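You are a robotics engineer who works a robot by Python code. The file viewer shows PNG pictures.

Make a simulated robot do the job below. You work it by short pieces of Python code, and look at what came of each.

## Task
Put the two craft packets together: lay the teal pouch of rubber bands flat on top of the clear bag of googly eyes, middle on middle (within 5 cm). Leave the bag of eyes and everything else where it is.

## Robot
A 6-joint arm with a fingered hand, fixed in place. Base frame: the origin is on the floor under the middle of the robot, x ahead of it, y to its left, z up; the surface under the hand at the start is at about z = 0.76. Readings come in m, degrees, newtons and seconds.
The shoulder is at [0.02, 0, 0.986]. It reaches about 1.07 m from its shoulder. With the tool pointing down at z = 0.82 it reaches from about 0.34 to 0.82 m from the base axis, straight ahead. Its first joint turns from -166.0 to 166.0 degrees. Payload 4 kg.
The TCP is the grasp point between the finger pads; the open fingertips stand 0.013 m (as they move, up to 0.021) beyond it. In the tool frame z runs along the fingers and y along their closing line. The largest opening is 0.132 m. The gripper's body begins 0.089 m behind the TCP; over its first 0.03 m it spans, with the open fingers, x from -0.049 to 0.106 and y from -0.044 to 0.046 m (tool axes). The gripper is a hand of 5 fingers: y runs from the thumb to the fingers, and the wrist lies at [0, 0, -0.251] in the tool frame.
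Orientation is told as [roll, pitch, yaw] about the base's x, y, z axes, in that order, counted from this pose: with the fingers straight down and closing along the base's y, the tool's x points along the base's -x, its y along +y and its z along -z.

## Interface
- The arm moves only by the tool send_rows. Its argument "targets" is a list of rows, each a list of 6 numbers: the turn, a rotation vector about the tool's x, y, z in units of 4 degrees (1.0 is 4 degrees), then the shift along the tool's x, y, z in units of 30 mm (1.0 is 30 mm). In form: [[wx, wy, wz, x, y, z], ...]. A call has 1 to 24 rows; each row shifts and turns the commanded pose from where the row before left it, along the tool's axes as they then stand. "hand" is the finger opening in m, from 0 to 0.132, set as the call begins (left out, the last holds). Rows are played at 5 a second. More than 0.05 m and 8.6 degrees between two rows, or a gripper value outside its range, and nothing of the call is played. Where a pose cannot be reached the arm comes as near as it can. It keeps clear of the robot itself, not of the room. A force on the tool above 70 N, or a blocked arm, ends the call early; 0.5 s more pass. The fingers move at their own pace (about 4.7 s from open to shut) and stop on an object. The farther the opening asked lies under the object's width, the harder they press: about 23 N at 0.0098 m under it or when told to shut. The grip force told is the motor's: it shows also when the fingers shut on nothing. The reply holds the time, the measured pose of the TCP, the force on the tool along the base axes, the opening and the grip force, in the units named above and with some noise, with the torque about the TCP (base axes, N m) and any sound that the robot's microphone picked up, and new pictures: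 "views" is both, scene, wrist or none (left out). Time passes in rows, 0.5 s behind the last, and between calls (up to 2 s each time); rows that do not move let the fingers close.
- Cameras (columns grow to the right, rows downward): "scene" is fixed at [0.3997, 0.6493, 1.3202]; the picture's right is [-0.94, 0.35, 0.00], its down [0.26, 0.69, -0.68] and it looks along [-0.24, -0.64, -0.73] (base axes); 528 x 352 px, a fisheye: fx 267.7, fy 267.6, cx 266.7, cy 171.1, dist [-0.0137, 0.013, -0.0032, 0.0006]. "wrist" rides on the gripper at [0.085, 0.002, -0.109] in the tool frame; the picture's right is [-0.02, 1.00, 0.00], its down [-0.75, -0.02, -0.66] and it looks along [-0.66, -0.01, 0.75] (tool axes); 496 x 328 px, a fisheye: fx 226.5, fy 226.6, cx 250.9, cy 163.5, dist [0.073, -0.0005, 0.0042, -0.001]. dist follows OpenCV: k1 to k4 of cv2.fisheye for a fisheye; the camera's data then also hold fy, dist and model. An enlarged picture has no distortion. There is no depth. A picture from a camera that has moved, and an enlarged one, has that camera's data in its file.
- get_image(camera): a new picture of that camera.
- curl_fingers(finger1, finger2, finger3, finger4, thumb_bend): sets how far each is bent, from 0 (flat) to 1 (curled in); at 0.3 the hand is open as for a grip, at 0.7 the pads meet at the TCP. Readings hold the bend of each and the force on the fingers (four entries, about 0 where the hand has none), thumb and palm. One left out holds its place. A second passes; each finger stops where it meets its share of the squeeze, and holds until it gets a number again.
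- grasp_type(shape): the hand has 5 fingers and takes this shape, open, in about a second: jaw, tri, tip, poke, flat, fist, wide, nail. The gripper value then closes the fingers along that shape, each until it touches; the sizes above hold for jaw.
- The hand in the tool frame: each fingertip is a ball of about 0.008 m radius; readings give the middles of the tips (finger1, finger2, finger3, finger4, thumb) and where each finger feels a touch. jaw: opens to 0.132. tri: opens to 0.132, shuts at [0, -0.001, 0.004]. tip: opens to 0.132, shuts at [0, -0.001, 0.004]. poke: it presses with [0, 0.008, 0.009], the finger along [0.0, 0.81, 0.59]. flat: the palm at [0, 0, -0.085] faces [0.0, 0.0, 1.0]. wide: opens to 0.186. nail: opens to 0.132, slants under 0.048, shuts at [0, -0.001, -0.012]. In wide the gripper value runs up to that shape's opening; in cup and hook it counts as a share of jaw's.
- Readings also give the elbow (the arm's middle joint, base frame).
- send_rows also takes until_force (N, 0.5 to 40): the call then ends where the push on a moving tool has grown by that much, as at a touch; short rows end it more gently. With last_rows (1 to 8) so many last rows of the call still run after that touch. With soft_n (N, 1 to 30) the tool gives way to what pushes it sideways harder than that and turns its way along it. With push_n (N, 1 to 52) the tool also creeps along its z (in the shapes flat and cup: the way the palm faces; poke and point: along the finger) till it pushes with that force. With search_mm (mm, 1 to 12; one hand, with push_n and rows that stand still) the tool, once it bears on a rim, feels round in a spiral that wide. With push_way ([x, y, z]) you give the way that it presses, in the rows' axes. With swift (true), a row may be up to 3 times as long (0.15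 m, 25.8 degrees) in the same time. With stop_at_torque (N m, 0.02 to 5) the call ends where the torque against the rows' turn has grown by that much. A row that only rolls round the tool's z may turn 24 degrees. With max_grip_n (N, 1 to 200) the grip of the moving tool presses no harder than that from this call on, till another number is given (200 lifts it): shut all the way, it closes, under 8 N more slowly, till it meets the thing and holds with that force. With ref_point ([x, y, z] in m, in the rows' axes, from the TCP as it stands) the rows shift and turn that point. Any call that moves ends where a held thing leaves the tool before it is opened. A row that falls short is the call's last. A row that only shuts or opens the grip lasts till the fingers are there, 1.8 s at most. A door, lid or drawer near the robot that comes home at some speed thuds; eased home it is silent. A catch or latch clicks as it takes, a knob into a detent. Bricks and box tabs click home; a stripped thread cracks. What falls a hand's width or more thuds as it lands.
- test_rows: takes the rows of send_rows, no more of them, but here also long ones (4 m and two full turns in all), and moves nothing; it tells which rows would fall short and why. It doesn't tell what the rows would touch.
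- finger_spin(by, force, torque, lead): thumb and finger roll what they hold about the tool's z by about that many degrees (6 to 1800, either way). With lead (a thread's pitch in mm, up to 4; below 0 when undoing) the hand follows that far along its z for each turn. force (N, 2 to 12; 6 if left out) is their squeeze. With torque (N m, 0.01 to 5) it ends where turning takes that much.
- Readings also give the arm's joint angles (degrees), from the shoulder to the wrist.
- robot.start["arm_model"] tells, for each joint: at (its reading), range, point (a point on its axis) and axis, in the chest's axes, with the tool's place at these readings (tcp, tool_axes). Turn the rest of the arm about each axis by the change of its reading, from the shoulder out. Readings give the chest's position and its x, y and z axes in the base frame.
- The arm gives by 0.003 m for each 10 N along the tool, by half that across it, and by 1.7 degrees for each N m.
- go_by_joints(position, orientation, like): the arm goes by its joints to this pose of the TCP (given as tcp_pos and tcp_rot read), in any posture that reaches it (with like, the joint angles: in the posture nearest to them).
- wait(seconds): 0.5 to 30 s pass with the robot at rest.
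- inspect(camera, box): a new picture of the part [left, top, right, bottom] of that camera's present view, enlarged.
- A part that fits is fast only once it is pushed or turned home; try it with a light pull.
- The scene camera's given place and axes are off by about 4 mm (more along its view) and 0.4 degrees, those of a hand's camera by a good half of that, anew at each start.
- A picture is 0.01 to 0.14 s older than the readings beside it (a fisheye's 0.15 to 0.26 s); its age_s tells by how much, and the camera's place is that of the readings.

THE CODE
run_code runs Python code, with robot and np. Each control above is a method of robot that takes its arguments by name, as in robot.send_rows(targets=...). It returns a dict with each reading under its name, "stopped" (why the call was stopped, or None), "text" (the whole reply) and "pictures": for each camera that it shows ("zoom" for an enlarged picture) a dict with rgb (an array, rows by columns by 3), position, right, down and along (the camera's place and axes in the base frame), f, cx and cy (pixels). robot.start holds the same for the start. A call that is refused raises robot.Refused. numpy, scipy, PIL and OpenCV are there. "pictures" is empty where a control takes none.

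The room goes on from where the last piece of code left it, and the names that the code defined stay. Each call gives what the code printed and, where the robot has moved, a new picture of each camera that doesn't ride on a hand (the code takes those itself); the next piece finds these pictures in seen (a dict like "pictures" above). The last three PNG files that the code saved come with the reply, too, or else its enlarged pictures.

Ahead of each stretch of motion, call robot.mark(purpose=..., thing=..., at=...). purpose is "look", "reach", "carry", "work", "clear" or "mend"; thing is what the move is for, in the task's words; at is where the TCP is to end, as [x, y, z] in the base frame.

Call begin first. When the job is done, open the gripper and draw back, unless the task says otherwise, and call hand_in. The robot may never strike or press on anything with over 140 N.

Request:
begin()

```text
The code runs in /workdir/runs/start0.
time_s: 0.0
tcp_pos: [0.4716, 0.2763, 0.9812]
tcp_rot: [0.0, 0.0, 0.0]
wrist_force: [0.3, -0.1, 0.3]
ft_torque: [-0.01, -0.03, -0.02]
opening: 0.1318
gripper_force: 0.0
shape: jaw
bend: [0.3, 0.3, 0.3, 0.3, 0.3]
finger forces: [0.0, 0.0, 0.0, 0.0, 0.1, 0.0]
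fingertips: [[0.0353, 0.074, 0.005], [0.0113, 0.0734, 0.0055], [-0.0123, 0.074, 0.0047], [-0.0347, 0.074, 0.0049], [-0.0001, -0.0757, 0.003]]
joint angles: [-31.5, 22.0, 0.0, 100.8, 0.0, 57.2, -58.5]
elbow: [0.1982, 0.105, 1.3942]
chest position: [0.0004, -0.0005, 0.9865]
chest axes: [[1.0, 0.0, 0.0], [0.0, 1.0, 0.0], [0.0, 0.0, 1.0]]
at 0 s; pictures: scene
```

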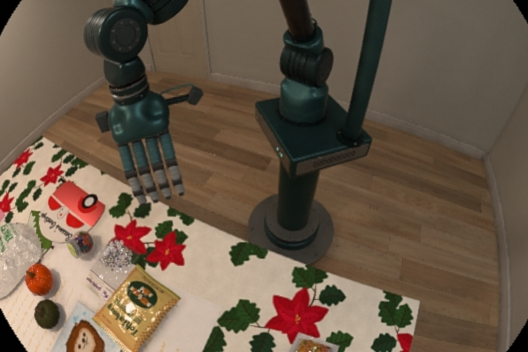

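```python
from PIL import Image
import cv2
print(robot.start.keys())
print(robot.start['arm_model'])
s=robot.get_image(camera='scene'); w=robot.get_image(camera='wrist')
S0=s['pictures']['scene']; W0=w['pictures']['wrist']
for k,v in W0.items():
    if k!='rgb': print(k,v)
for k,v in S0.items():
    if k!='rgb': print(k,v)
Image.fromarray(S0['rgb']).resize((1584,1056),Image.LANCZOS).save('s0.png')
Image.fromarray(W0['rgb']).resize((1488,984),Image.LANCZOS).save('w0.png')
```

```text
dict_keys(['stopped', 'text', 'time_s', 'tcp_pos', 'tcp_rot', 'wrist_force', 'ft_torque', 'opening', 'gripper_force', 'shape', 'bend', 'finger forces', 'fingertips', 'joint angles', 'elbow', 'chest position', 'chest axes', 'pictures', 'arm_model'])
{'at': [-31.49, 21.97, 0.0, 100.8, -0.04, 57.23, -58.47], 'range': [[-164.0, 164.0], [-84.0, 118.0], [0.0, 0.0], [2.0, 147.0], [-84.0, 84.0], [-115.0, 115.0], [-172.0, 172.0]], 'point': [[0.02, 0.0, -0.1761], [0.02, 0.0, 0.0], [0.0635, 0.0267, 0.1265], [0.197, 0.1084, 0.4066], [0.4115, 0.2398, 0.2927], [0.4718, 0.2768, 0.2472], [0.4717, 0.2768, 0.1772]], 'axis': [[0.0, 0.0, -1.0], [-0.5223, 0.8527, 0.0], [0.0, 0.0, 0.0], [-0.5223, 0.8527, 0.0], [-0.4615, -0.2827, -0.8409], [-0.5228, 0.8525, 0.0003], [-0.0001, 0.0003, -1.0]], 'slides': [False, False, False, False, False, False, False], 'tcp': [0.4717, 0.2769, -0.0042], 'tool_axes': [[-1.0, 0.0001, 0.0001], [0.0001, 1.0, 0.0003], [-0.0001, 0.0003, -1.0]]}
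position [0.3877 0.2779 1.0914]
right [ 2.130e-02  9.998e-01 -4.000e-04]
down [ 0.7522 -0.0158  0.6588]
along [ 0.6585 -0.0143 -0.7524]
f 226.5
cx 250.9
cy 163.5
fy 226.6
dist [ 0.073  -0.0005  0.0042 -0.001 ]
model fisheye
age_s 0.175
position [0.3997 0.6493 1.3202]
right [-0.9355  0.3532  0.    ]
down [ 0.2587  0.6852 -0.6809]
along [-0.2405 -0.637  -0.7324]
f 267.7
cx 266.7
cy 171.1
fy 267.6
dist [-0.0137  0.013  -0.0032  0.0006]
model fisheye
age_s 0.238
at 0 s; pictures: s0.png, w0.png
```

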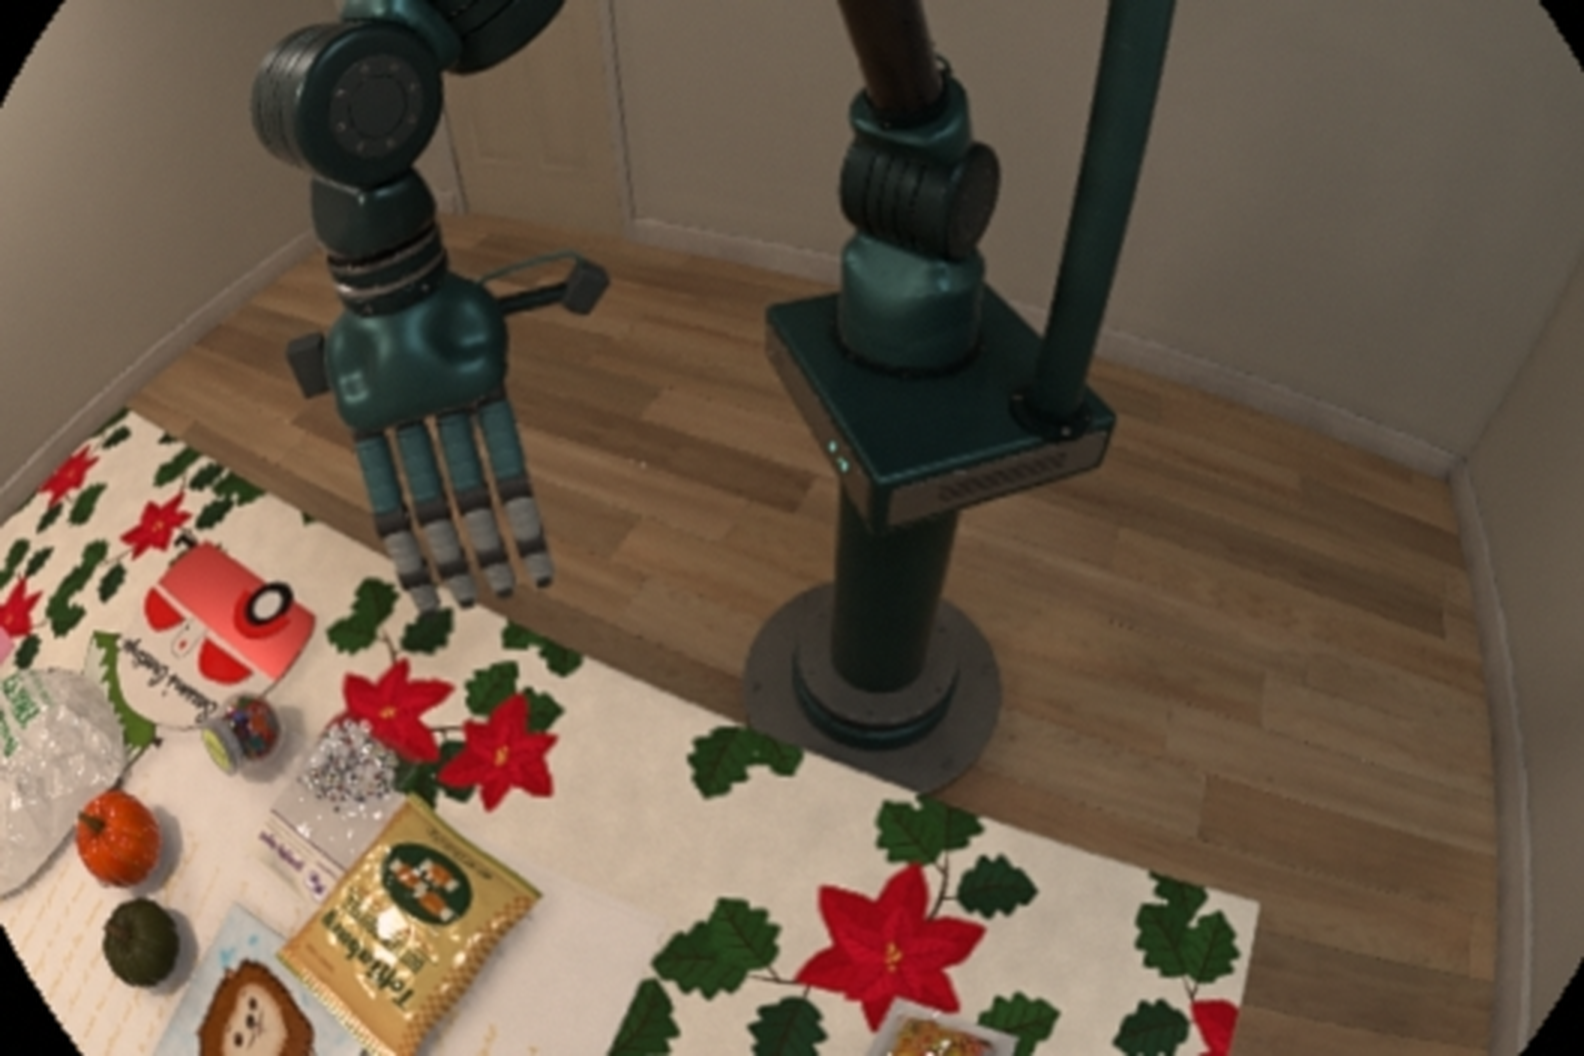

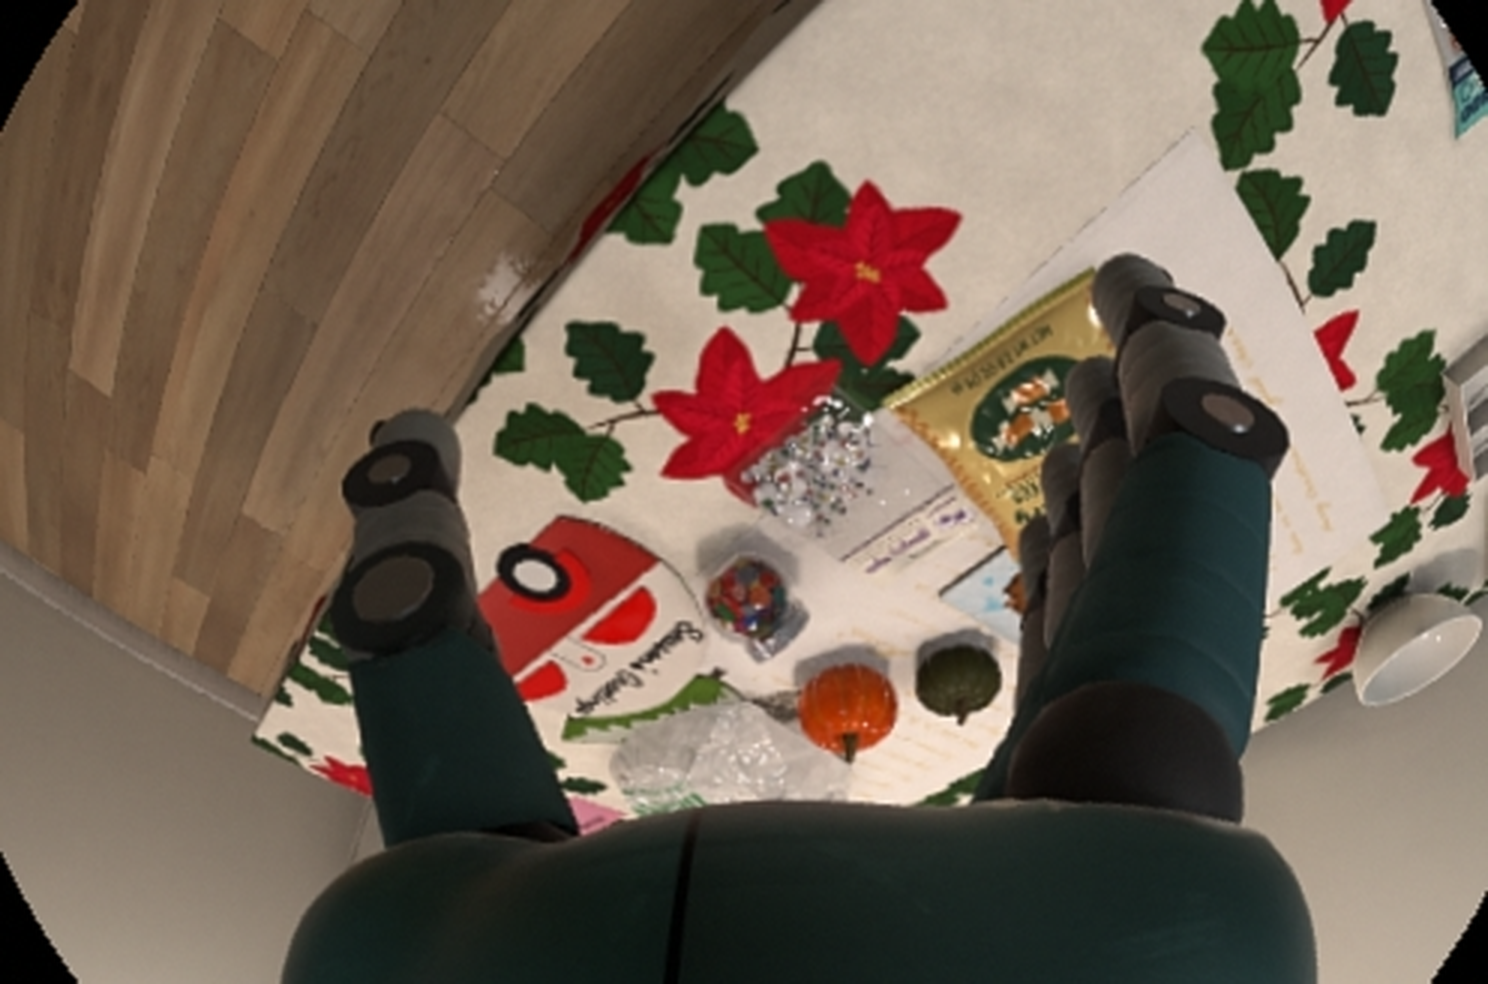

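```python
from scipy.spatial.transform import Rotation as Rot
from PIL import ImageDraw
def camR(c): return np.array([c['right'],c['down'],c['along']],float)
def proj(c,P):
    P=np.asarray(P,float); q=(P-np.array(c['position']))@camR(c).T
    if c.get('model')=='fisheye':
        r=np.hypot(q[...,0],q[...,1])+1e-12; th=np.arctan2(r,q[...,2]); k=c['dist']
        td=th*(1+k[0]*th**2+k[1]*th**4+k[2]*th**6+k[3]*th**8)
        td=np.where(th>1.6,10,td)
        x=q[...,0]/r*td; y=q[...,1]/r*td
    else:
        z=np.maximum(q[...,2],1e-6); x=q[...,0]/z; y=q[...,1]/z
    return np.stack([c['f']*x+c['cx'],c.get('fy',c['f'])*y+c['cy']],-1)
def ray(c,u,v):
    x=(u-c['cx'])/c['f']; y=(v-c['cy'])/c.get('fy',c['f'])
    if c.get('model')=='fisheye':
        td=np.hypot(x,y); th=td; k=c['dist']
        for _ in range(50): th=td/(1+k[0]*th**2+k[1]*th**4+k[2]*th**6+k[3]*th**8)
        d=np.array([x/td*np.sin(th),y/td*np.sin(th),np.cos(th)])
    else: d=np.array([x,y,1.]); d/=np.linalg.norm(d)
    return d@camR(c)
def onz(c,u,v,z=0.76):
    d=ray(c,u,v); p=np.array(c['position']); return p+d*(z-p[2])/d[2]
def tri(obs):
    A=np.zeros((3,3)); b=np.zeros(3)
    for c,u,v in obs:
        d=ray(c,u,v); d/=np.linalg.norm(d); M=np.eye(3)-np.outer(d,d); A+=M; b+=M@np.array(c['position'])
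    P=np.linalg.solve(A,b)
    return P,[round(float(np.linalg.norm(np.cross(P-np.array(c['position']),ray(c,u,v)))),4) for c,u,v in obs]
def ortho(c,x0,x1,y0,y1,z=0.76,res=0.001,grid=0.05):
    # picture right = +x, up = +y
    xs=np.arange(x0,x1,res); ys=np.arange(y1,y0,-res)
    X,Y=np.meshgrid(xs,ys); uv=proj(c,np.stack([X,Y,np.full_like(X,z)],-1)).astype(np.float32)
    im=Image.fromarray(cv2.remap(np.ascontiguousarray(c['rgb']),uv[...,0],uv[...,1],cv2.INTER_CUBIC))
    if grid:
        d=ImageDraw.Draw(im,'RGBA')
        for x in np.arange(np.ceil(x0/grid)*grid,x1,grid):
            d.line([((x-x0)/res,0),((x-x0)/res,im.size[1])],fill=(0,100,255,90)); d.text(((x-x0)/res+2,2),'%.2f'%x,fill=(0,200,255,255))
        for y in np.arange(np.ceil(y0/grid)*grid,y1,grid):
            d.line([(0,(y1-y)/res),(im.size[0],(y1-y)/res)],fill=(0,100,255,90)); d.text((2,(y1-y)/res+2),'%.2f'%y,fill=(0,200,255,255))
    return im
a=ortho(S0,-0.15,0.85,0.0,0.95); b=ortho(W0,-0.15,0.85,0.0,0.95)
a.save('oa.png'); b.save('ob.png')
Z1=robot.inspect(camera='scene',box=[270,302,360,352])['pictures']['zoom']
Z2=robot.inspect(camera='wrist',box=[426,0,496,70])['pictures']['zoom']
Z3=robot.inspect(camera='scene',box=[60,225,170,310])['pictures']['zoom']
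Z4=robot.inspect(camera='wrist',box=[230,115,345,200])['pictures']['zoom']
def mont(ims,name,cols=2,h=500):
    ims=[Image.fromarray(i['rgb']) if isinstance(i,dict) else i for i in ims]
    ims=[i.resize((int(i.size[0]*h/i.size[1]),h),Image.LANCZOS) for i in ims]
    w=max(i.size[0] for i in ims); M=Image.new('RGB',(w*cols,h*((len(ims)+cols-1)//cols)))
    for n,i in enumerate(ims): M.paste(i,((n%cols)*w,(n//cols)*h))
    M.save(name)
print([z['rgb'].shape for z in (Z1,Z2,Z3,Z4)], {k:v for k,v in Z4.items() if k!='rgb'})
mont([Z1,Z2,Z3,Z4],'m.png')
```

```text
[(528, 528, 3), (496, 496, 3), (528, 528, 3), (496, 496, 3)] {'position': array([0.3877, 0.2779, 1.0914]), 'right': array([ 2.130e-02,  9.998e-01, -4.000e-04]), 'down': array([ 0.7522, -0.0158,  0.6588]), 'along': array([ 0.6585, -0.0143, -0.7524]), 'f': 928.8, 'cx': 86.6, 'cy': 274.4, 'age_s': 0.175}
at 0 s; pictures: oa.png, ob.png, m.png
```

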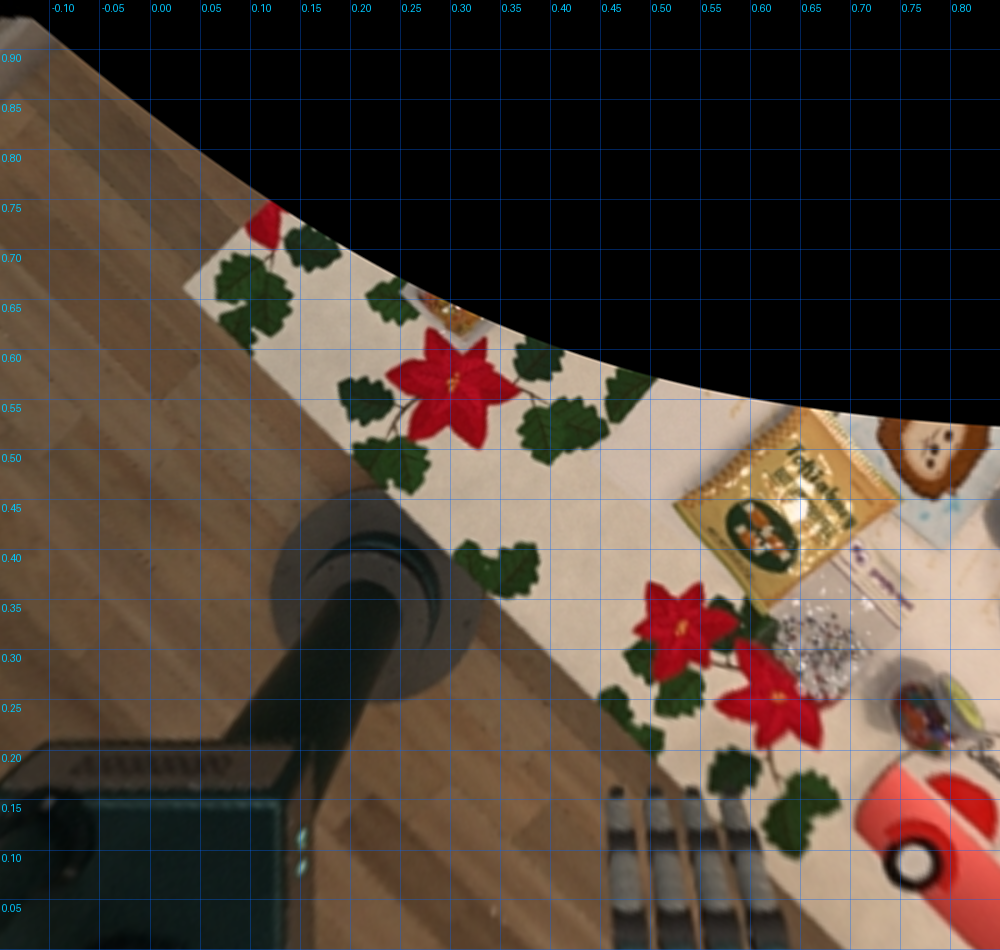

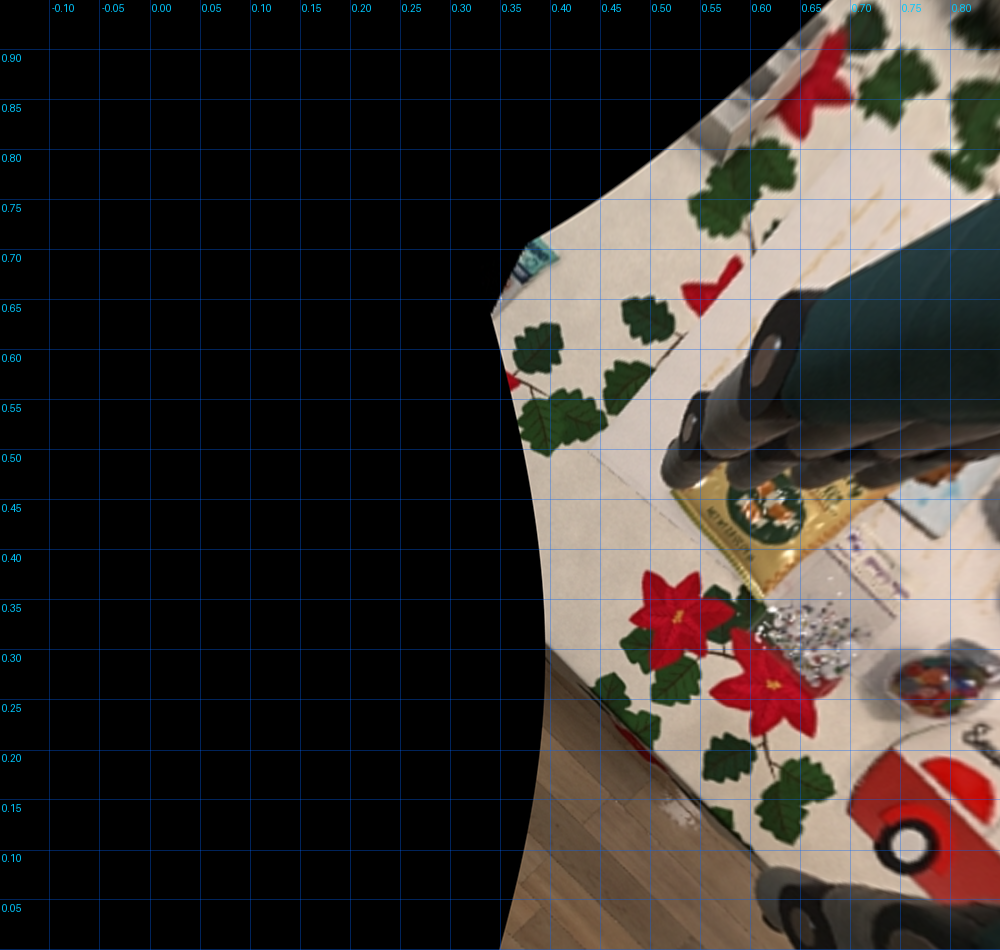

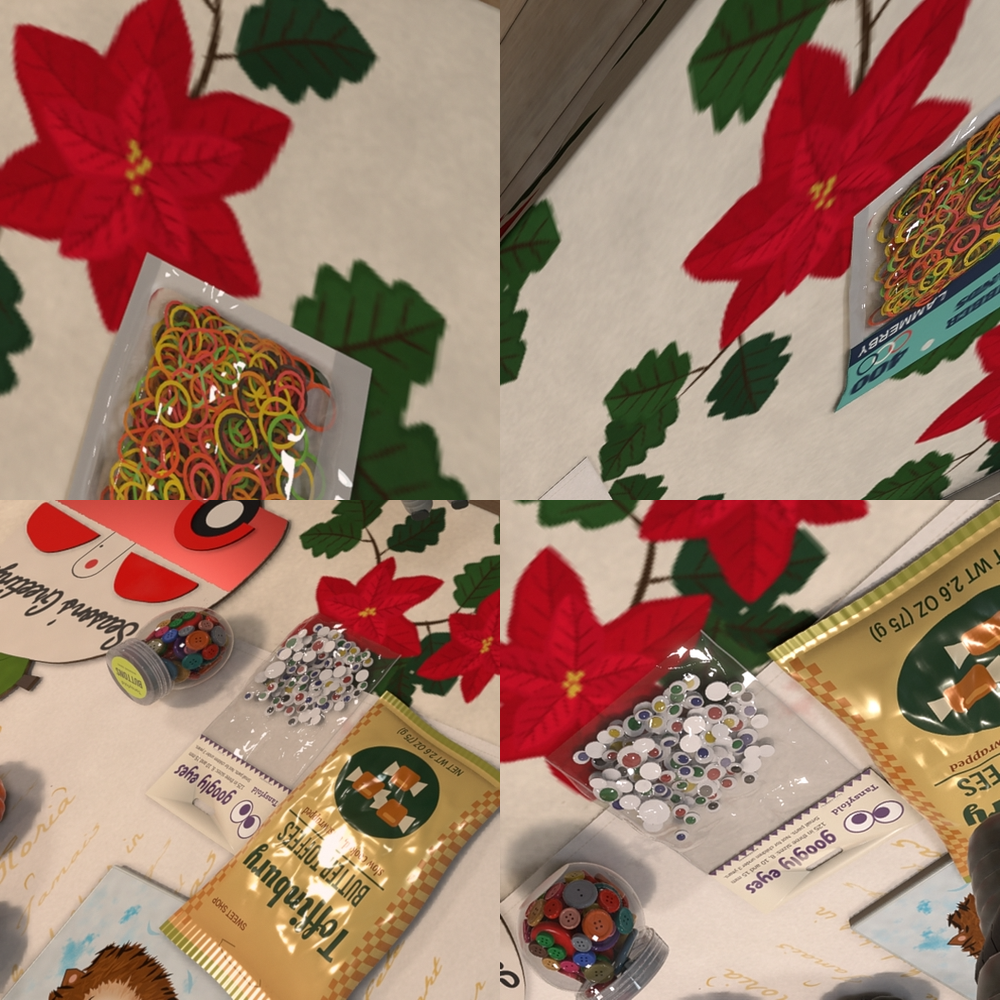

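```python
for z in (Z1,Z2,Z3,Z4): print(z['f'],z['cx'],z['cy'])
a=ortho(Z1,0.2,0.45,0.55,0.8,res=0.0004); b=ortho(Z2,0.2,0.45,0.55,0.8,res=0.0004)
c=ortho(Z3,0.55,0.82,0.2,0.47,res=0.0004); d=ortho(Z4,0.55,0.82,0.2,0.47,res=0.0004)
mont([a,b,c,d],'m.png',h=650)
Image.fromarray(Z1['rgb']).resize((1056,1056),Image.LANCZOS).save('z1.png')
Image.fromarray(Z2['rgb']).resize((992,992),Image.LANCZOS).save('z2.png')
```

```text
1242.4 -17.2 -596.6
305.0 -158.2 653.8
715.6 802.6 -82.9
928.8 86.6 274.4
at 0 s; pictures: m.png, z1.png, z2.png
```

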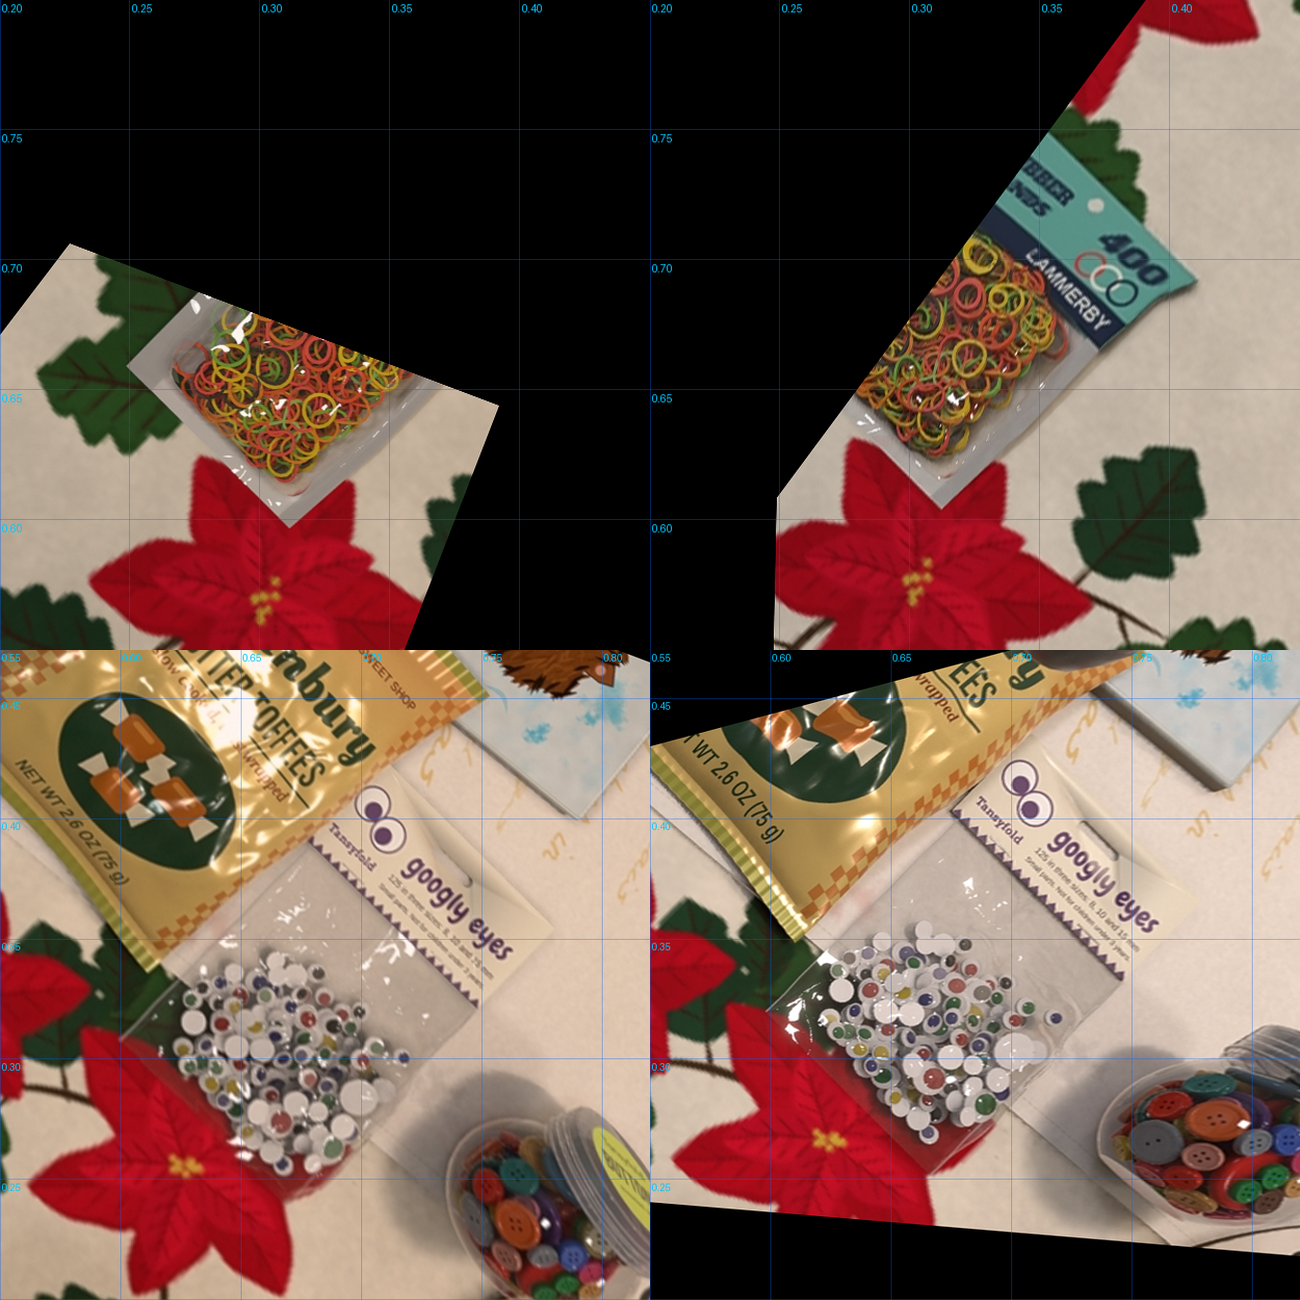

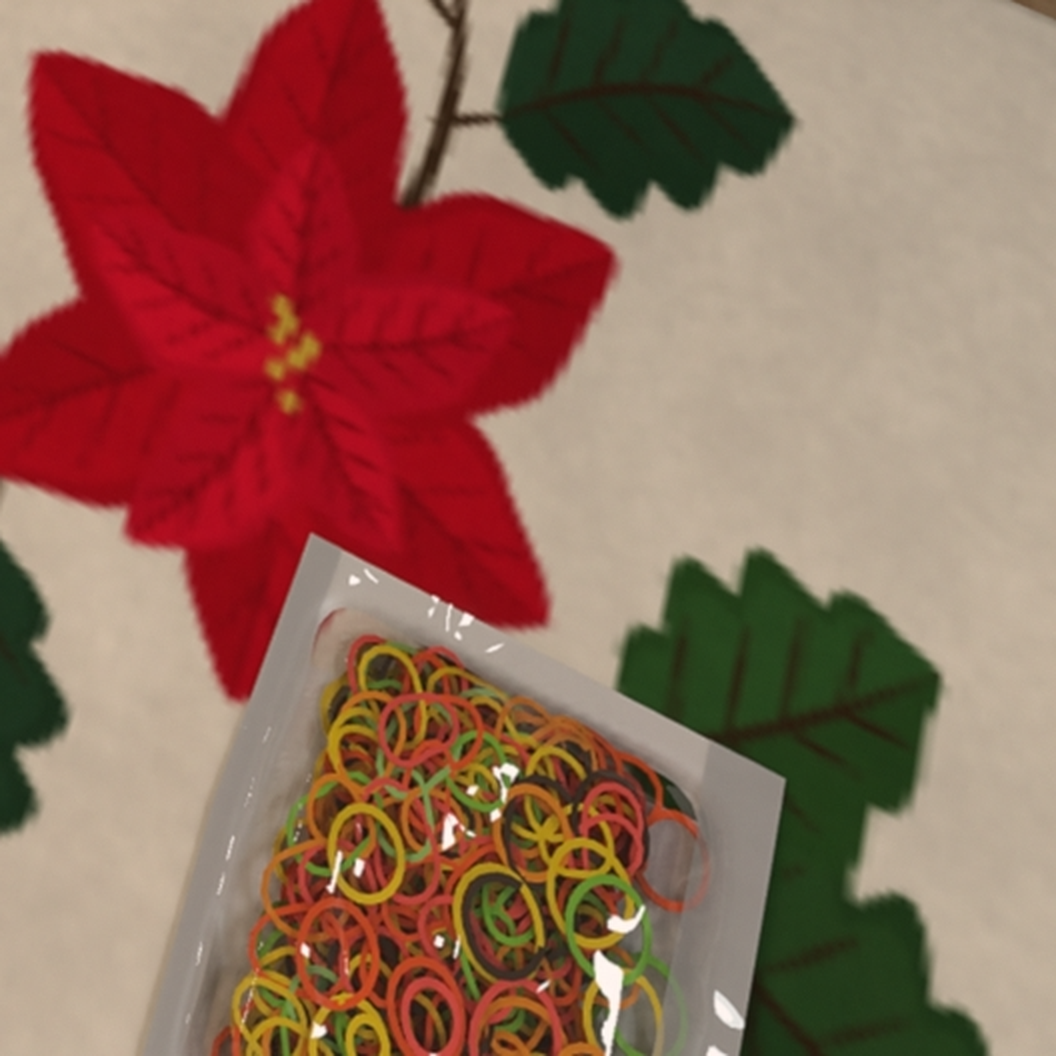

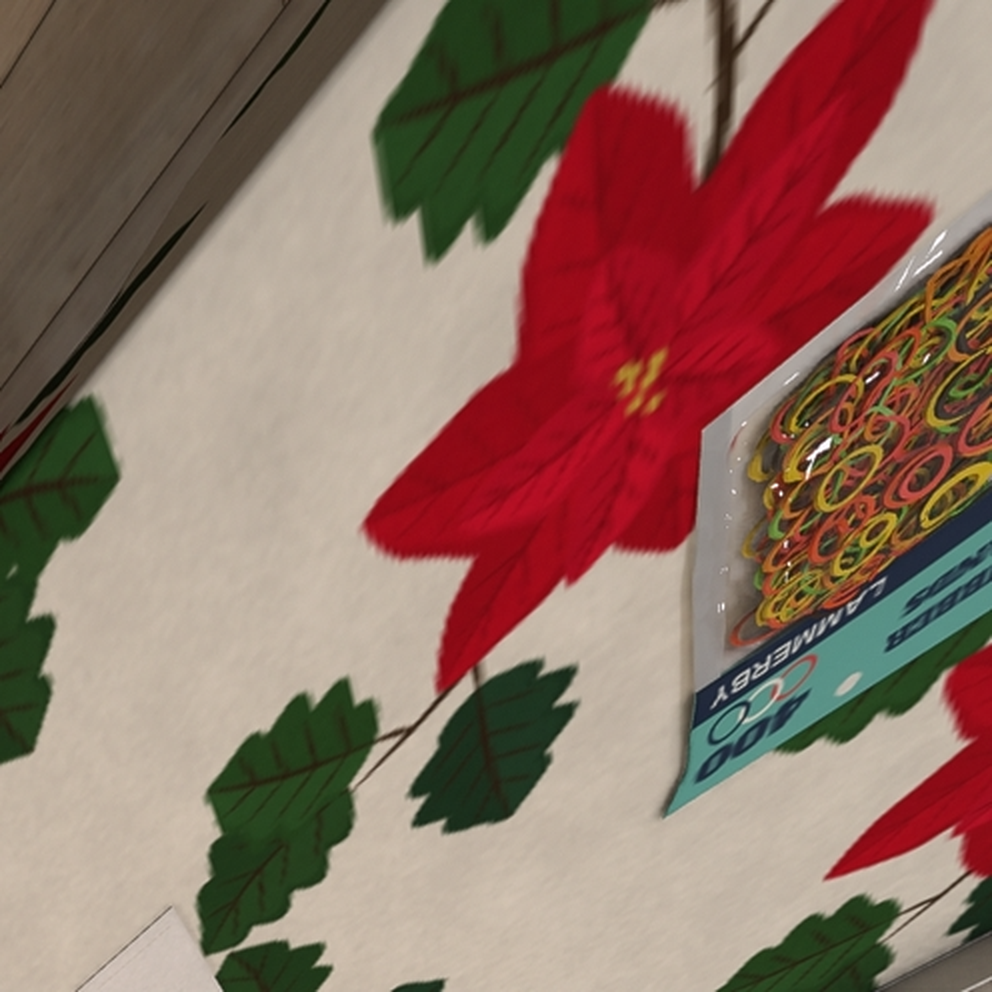

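```python
Z5=robot.inspect(camera='scene',box=[215,322,405,352])['pictures']['zoom']
mont([Z5,ortho(Z5,0.1,0.55,0.45,0.9,res=0.0006)],'m.png',h=750)
R0=np.diag([-1.,1,-1])
def Rof(rpy): return Rot.from_euler('xyz',rpy,degrees=True).as_matrix()@R0
def rows_for(p,R,poses):
    rows=[]
    for q,Q in poses:
        w=Rot.from_matrix(R.T@Q).as_rotvec(degrees=True)/4; t=R.T@(np.array(q)-p)/0.03
        rows.append([float(x) for x in (*w,*t)]); p=np.array(q,float); R=Q
    return rows
def ease(n):
    t=np.arange(1,n+1)/n; return t*t*(3-2*t)
def bez(pts,s):
    pts=[np.array(p,float) for p in pts]
    while len(pts)>1: pts=[a*(1-s)+b*s for a,b in zip(pts,pts[1:])]
    return pts[0]
def path(pts,r0,r1,n):
    return [(bez(pts,s),Rof(np.array(r0)*(1-s)+np.array(r1)*s)) for s in ease(n)]
p0=np.array(robot.start['tcp_pos']); 
hov=np.array([0.327,0.677,0.86])
rows=rows_for(p0,Rof([0,0,0]),path([p0,[0.37,0.56,0.93],hov],[0,0,0],[0,0,45],18))
print(np.abs(rows).max(0))
print(robot.test_rows(targets=rows+[[0,0,0,0,0,3.0]])['text'])
```

```text
[0.         0.         0.93364198 0.27816248 1.26270832 0.33959731]
every row is in reach
fingertips at the last pose, as now bent (base frame): [[0.25, 0.705, 0.765], [0.266, 0.722, 0.765], [0.283, 0.739, 0.765], [0.3, 0.755, 0.765], [0.381, 0.624, 0.767]]
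at 0 s; pictures: scene, m.png
```

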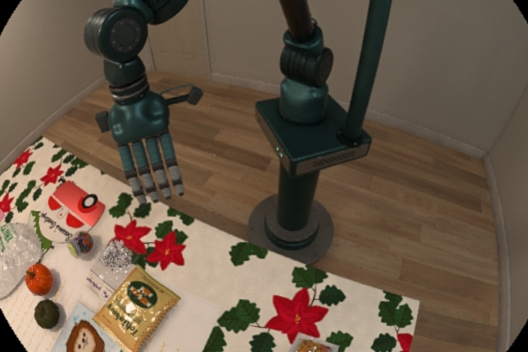

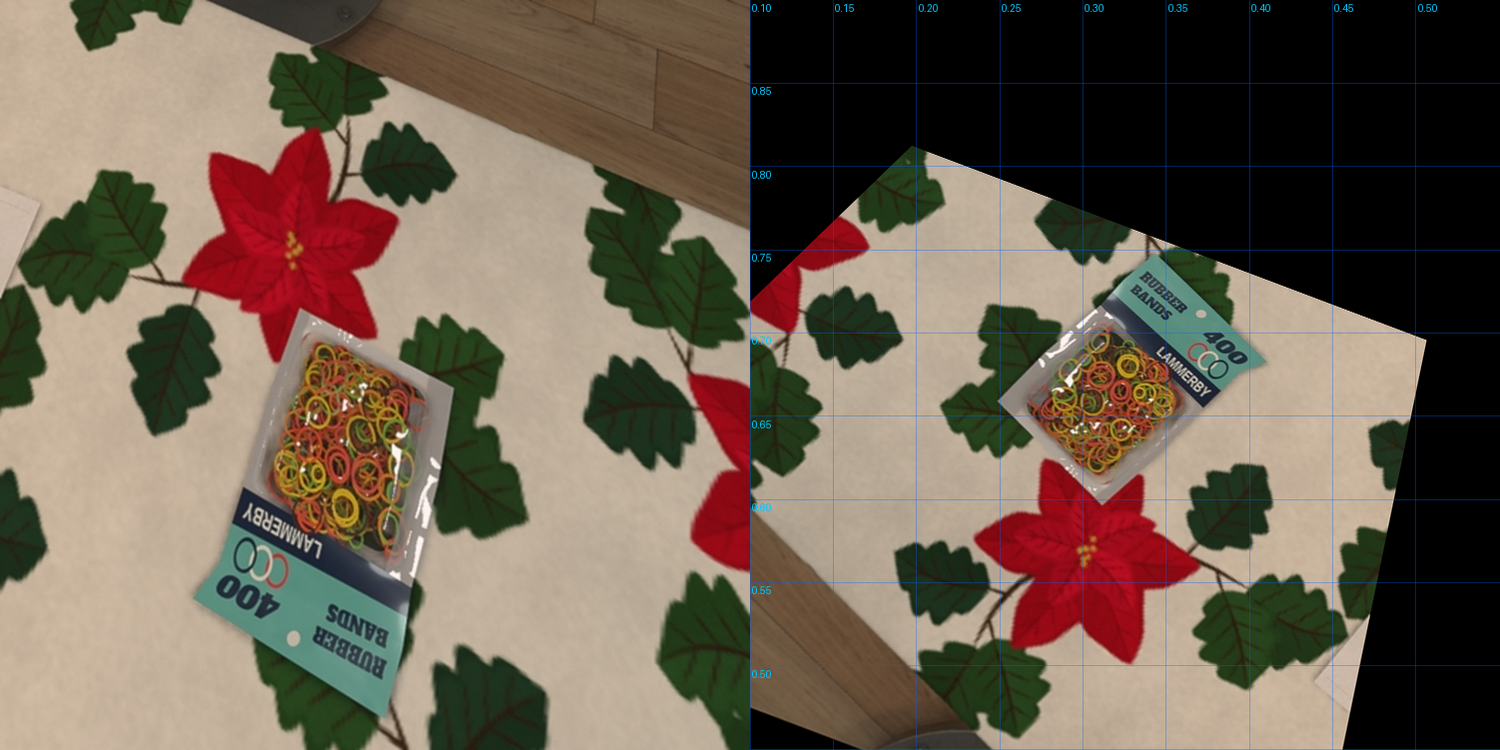

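```python
hov=np.array([0.322,0.668,0.85])
poses=path([p0,[0.35,0.58,0.92],hov],[0,0,0],[0,0,43],18)
robot.mark(purpose='reach',thing='teal pouch of rubber bands',at=[0.322,0.668,0.774])
r=robot.send_rows(targets=rows_for(p0,Rof([0,0,0]),poses),hand=0.12,views='wrist')
cur=poses[-1]
print(r['text'])
W1=r['pictures']['wrist']
Image.fromarray(W1['rgb']).resize((1488,984),Image.LANCZOS).save('w1.png')
Z6=robot.inspect(camera='wrist',box=[175,10,335,170])['pictures']['zoom']
mont([Z6,ortho(Z6,0.2,0.45,0.55,0.8,res=0.0004)],'m.png',h=800)
```

```text
time_s: 4.0
tcp_pos: [0.3218, 0.6678, 0.8513]
tcp_rot: [-0.2, 0.1, 43.1]
wrist_force: [0.5, -1.0, -0.4]
ft_torque: [0.03, -0.02, -0.02]
opening: 0.1198
gripper_force: 0.1
shape: jaw
bend: [0.34, 0.34, 0.34, 0.34, 0.34]
finger forces: [0.0, 0.0, 0.0, 0.1, 0.0, 0.1]
fingertips: [[0.0352, 0.0665, 0.0058], [0.0124, 0.0667, 0.0051], [-0.0114, 0.0673, 0.0059], [-0.0358, 0.0676, 0.006], [0.0, -0.0696, 0.0033]]
joint angles: [-65.8, 54.4, 0.0, 60.8, 0.3, 64.9, -67.6]
elbow: [0.1841, 0.3576, 1.2176]
joints allow a turn about the tool's z of: [240.0, -100.0]
chest position: [0.0004, -0.0005, 0.9865]
chest axes: [[1.0, 0.0, 0.0], [0.0, 1.0, 0.0], [0.0, 0.0, 1.0]]
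at 4 s; pictures: scene, w1.png, m.png
```

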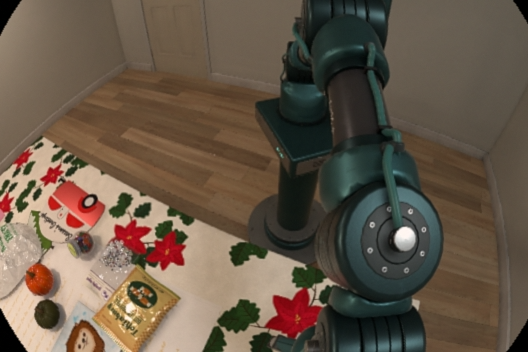

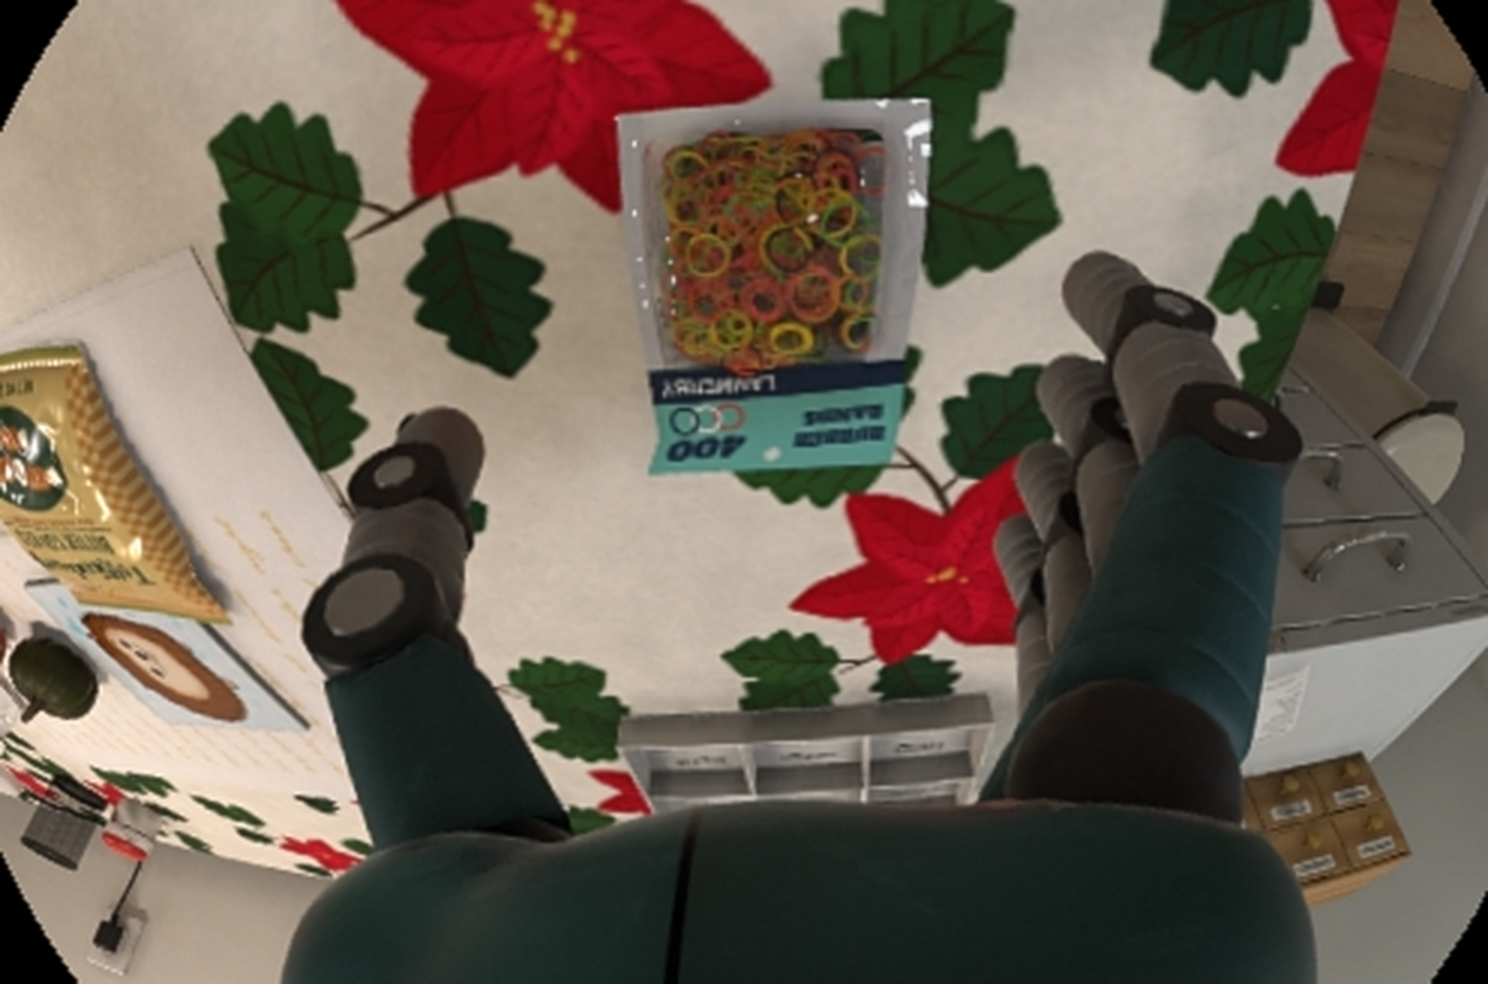

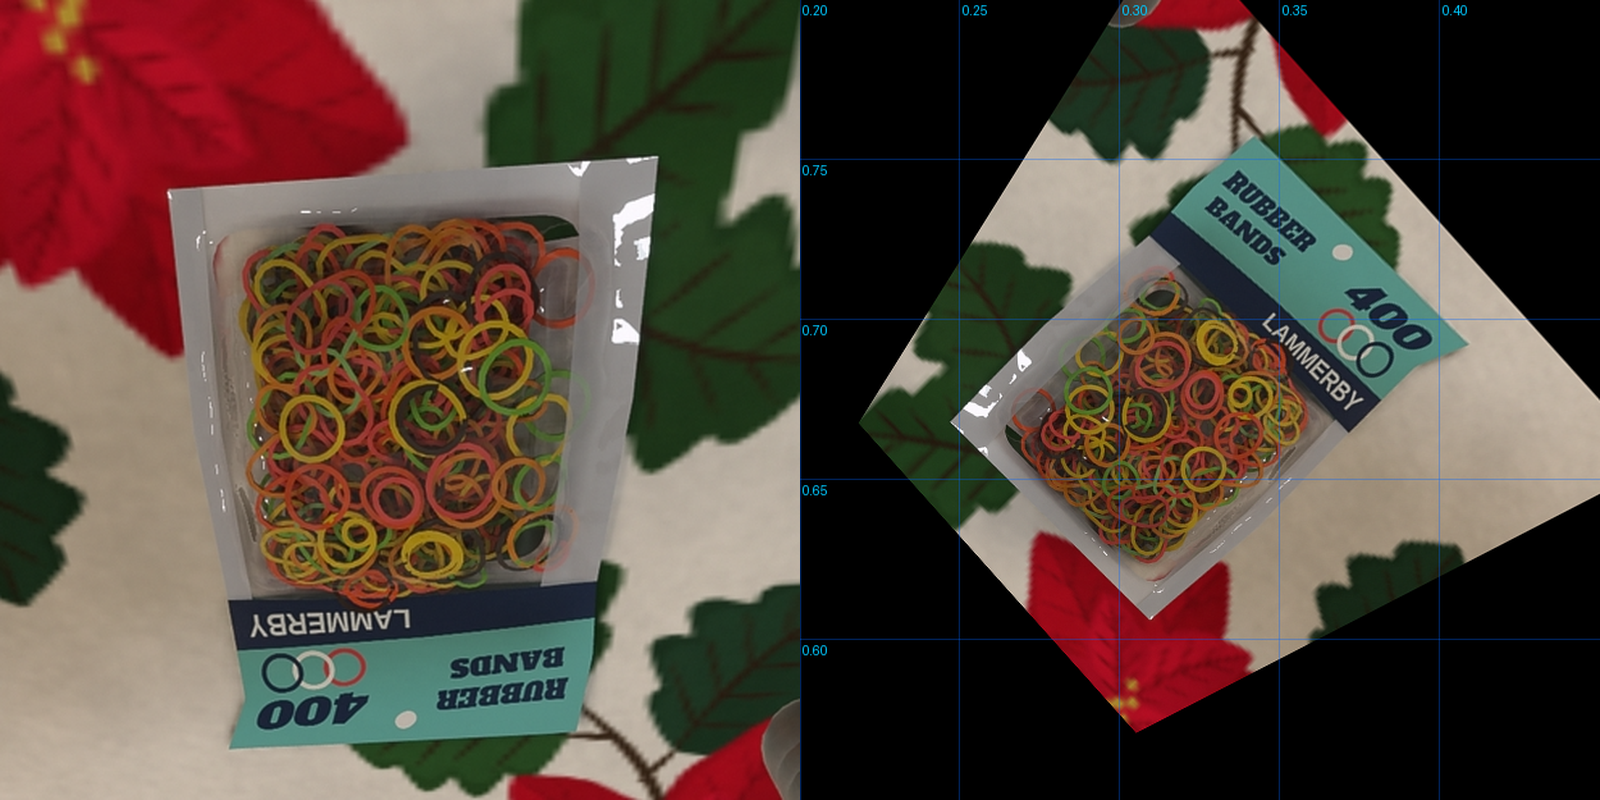

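```python
k=496/800
pts={'cornerA':((703,430),(168,189)),'hdrL':((666,816),(230,748)),'stripe':((696,692),(229,600)),'hole':((848,684),(406,719)),'yel':((850,478),(312,428)),'pink':((918,476),(392,497)),'yel2':((953,497),(433,556)),'petal':((934,207),(409,140)),'dot':((660,357),(84,70))}
for n,(a,b) in pts.items():
    P,e=tri([(Z2,a[0]/2,a[1]/2),(Z6,b[0]*k,b[1]*k)]); print(n,P.round(4),e)
C=[onz(Z6,u*k,v*k,0.762) for u,v in [(168,189),(658,156),(578,731),(230,748),(229,600),(597,582)]]
print(np.round(C,4), np.mean(C[:4],0))
print(np.degrees(np.arctan2(*(C[4]-C[0])[1::-1])),np.degrees(np.arctan2(*(C[5]-C[1])[1::-1])), np.linalg.norm(C[0]-C[1]),np.linalg.norm(C[4]-C[5]))
Z7=robot.inspect(camera='wrist',box=[0,100,100,220])['pictures']['zoom']
Z8=robot.inspect(camera='scene',box=[75,232,150,305])['pictures']['zoom']
Z9=robot.inspect(camera='scene',box=[10,180,200,352])['pictures']['zoom']
mont([Z7,Z8],'m.png',h=800)
```

```text
cornerA [0.3106 0.607  0.7574] [0.001, 0.001]
hdrL [0.4098 0.6936 0.759 ] [0.0006, 0.0006]
stripe [0.372  0.6658 0.7596] [0.0007, 0.0007]
hole [0.3709 0.7231 0.7582] [0.0008, 0.0008]
yel [0.3236 0.6525 0.7687] [0.0011, 0.0011]
pink [0.3237 0.6746 0.7681] [0.0009, 0.0009]
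yel2 [0.3281 0.691  0.7682] [0.0011, 0.0011]
petal [0.2747 0.6344 0.756 ] [0.0001, 0.0001]
dot [0.3009 0.584  0.7559] [0.0042, 0.0042]
[[0.3085 0.6067 0.762 ]
 [0.2468 0.6679 0.762 ]
 [0.3406 0.7569 0.762 ]
 [0.4069 0.692  0.762 ]
 [0.37   0.6648 0.762 ]
 [0.3085 0.7259 0.762 ]] [0.32571086 0.68087459 0.762     ]
43.412015785603224 43.23671242401782 0.08692818641479104 0.08666696994260899
at 4 s; pictures: m.png
```

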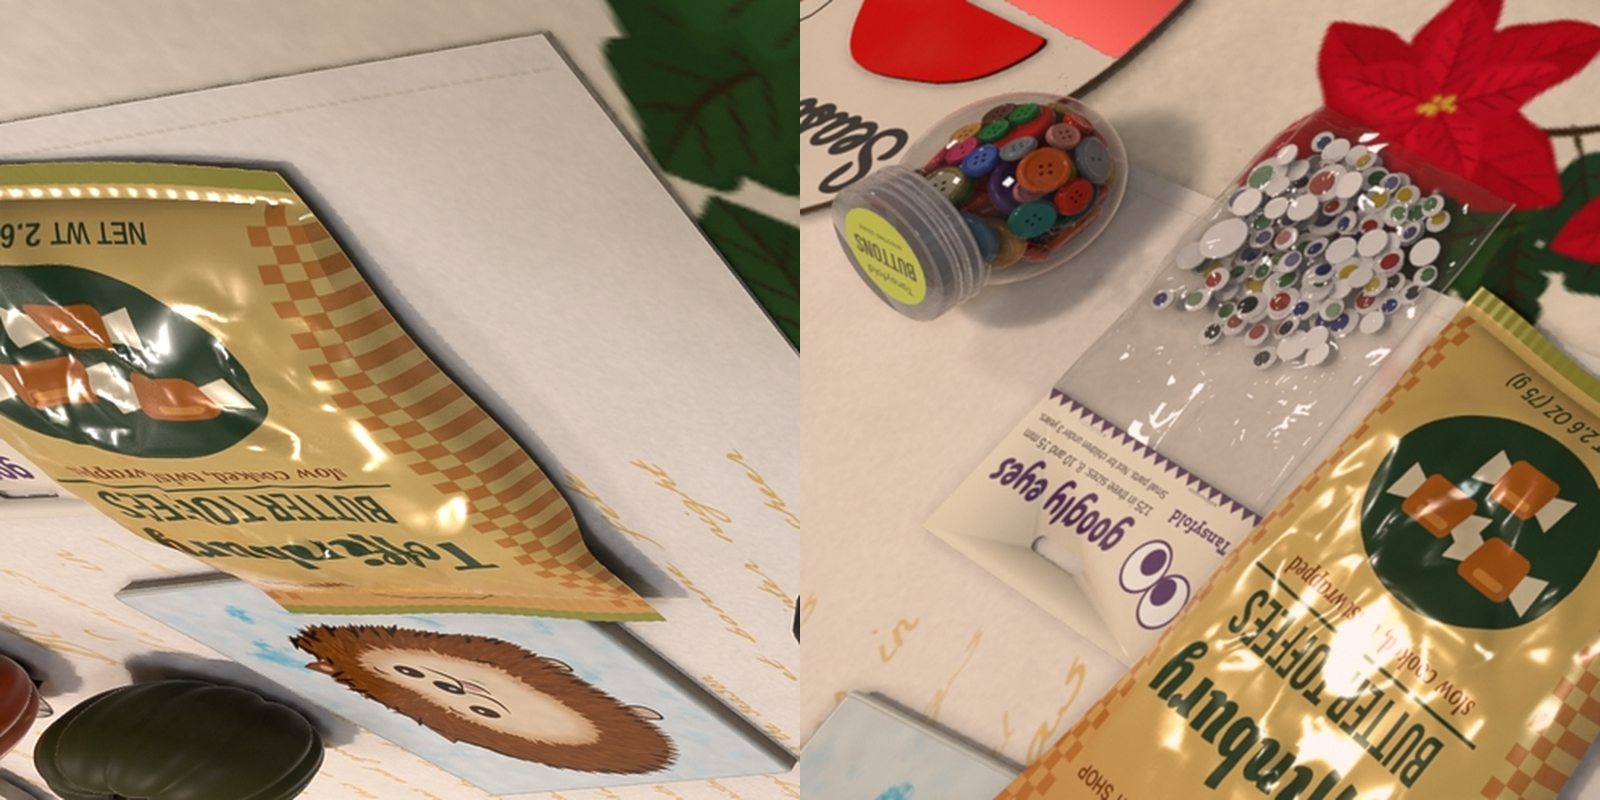

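```python
def go(poses,**kw):
    global cur,r
    r=robot.send_rows(targets=rows_for(np.array(cur[0]),cur[1],poses),**kw)
    cur=poses[-1]
    if r['stopped'] or kw.get('push_n'): cur=(np.array(r['tcp_pos']),cur[1])
    return r
def brief(r):
    for k in ('stopped','tcp_pos','tcp_rot','wrist_force','ft_torque','opening','gripper_force','finger forces','fingertips'): print(k,r.get(k))
G=np.array([0.317,0.673,0.785]); rg=[1.2,0,43.3]
robot.mark(purpose='reach',thing='teal pouch of rubber bands',at=[0.317,0.673,0.772])
go(path([cur[0],[G[0],G[1],0.82],G],[0,0,43],rg,6),hand=0.108); brief(r)
go([(G-[0,0,0.003*i],Rof(rg)) for i in range(1,8)],until_force=2.5,views='wrist'); print(r['text'])
W2=r['pictures']['wrist']
Image.fromarray(W2['rgb']).resize((1488,984),Image.LANCZOS).save('w1.png')
```

```text
stopped None
tcp_pos [0.3182, 0.6723, 0.7861]
tcp_rot [0.9, 0.1, 43.0]
wrist_force [-0.1, 0.1, -0.1]
ft_torque [0.0, 0.0, -0.03]
opening 0.1067
gripper_force 0.1
finger forces [0.1, 0.0, 0.0, 0.0, 0.0, 0.0]
fingertips [[0.0346, 0.0619, 0.0054], [0.0123, 0.062, 0.0049], [-0.0123, 0.0618, 0.0046], [-0.0352, 0.0613, 0.0058], [0.0007, -0.0626, 0.0032]]
time_s: 7.3
tcp_pos: [0.3177, 0.6741, 0.7742]
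tcp_rot: [0.8, 0.1, 43.0]
wrist_force: [-0.2, 0.0, 1.0]
ft_torque: [-0.04, -0.04, -0.01]
opening: 0.1067
gripper_force: 0.0
shape: jaw
bend: [0.37, 0.37, 0.37, 0.37, 0.38]
finger forces: [0.0, 0.1, 0.0, 0.0, 0.3, 0.0]
fingertips: [[0.0346, 0.0619, 0.0054], [0.0123, 0.062, 0.0049], [-0.0123, 0.0618, 0.0046], [-0.0352, 0.0613, 0.0058], [0.0006, -0.064, 0.0032]]
touch: [-, -, -, -, [-0.0026, -0.0669, 0.0132]]
joint angles: [-65.7, 59.5, 0.0, 62.7, -1.5, 57.6, -66.0]
elbow: [0.1903, 0.3772, 1.1821]
joints allow a turn about the tool's z of: [230.0, -100.0]
chest position: [0.0004, -0.0005, 0.9865]
chest axes: [[1.0, 0.0, 0.0], [0.0, 1.0, 0.0], [0.0, 0.0, 1.0]]
stopped in row 6: the force on the tool changed by as much as was asked; the commanded pose now lies on the row's line, as far along as the tool got
at 7 s; pictures: scene, w1.png
```

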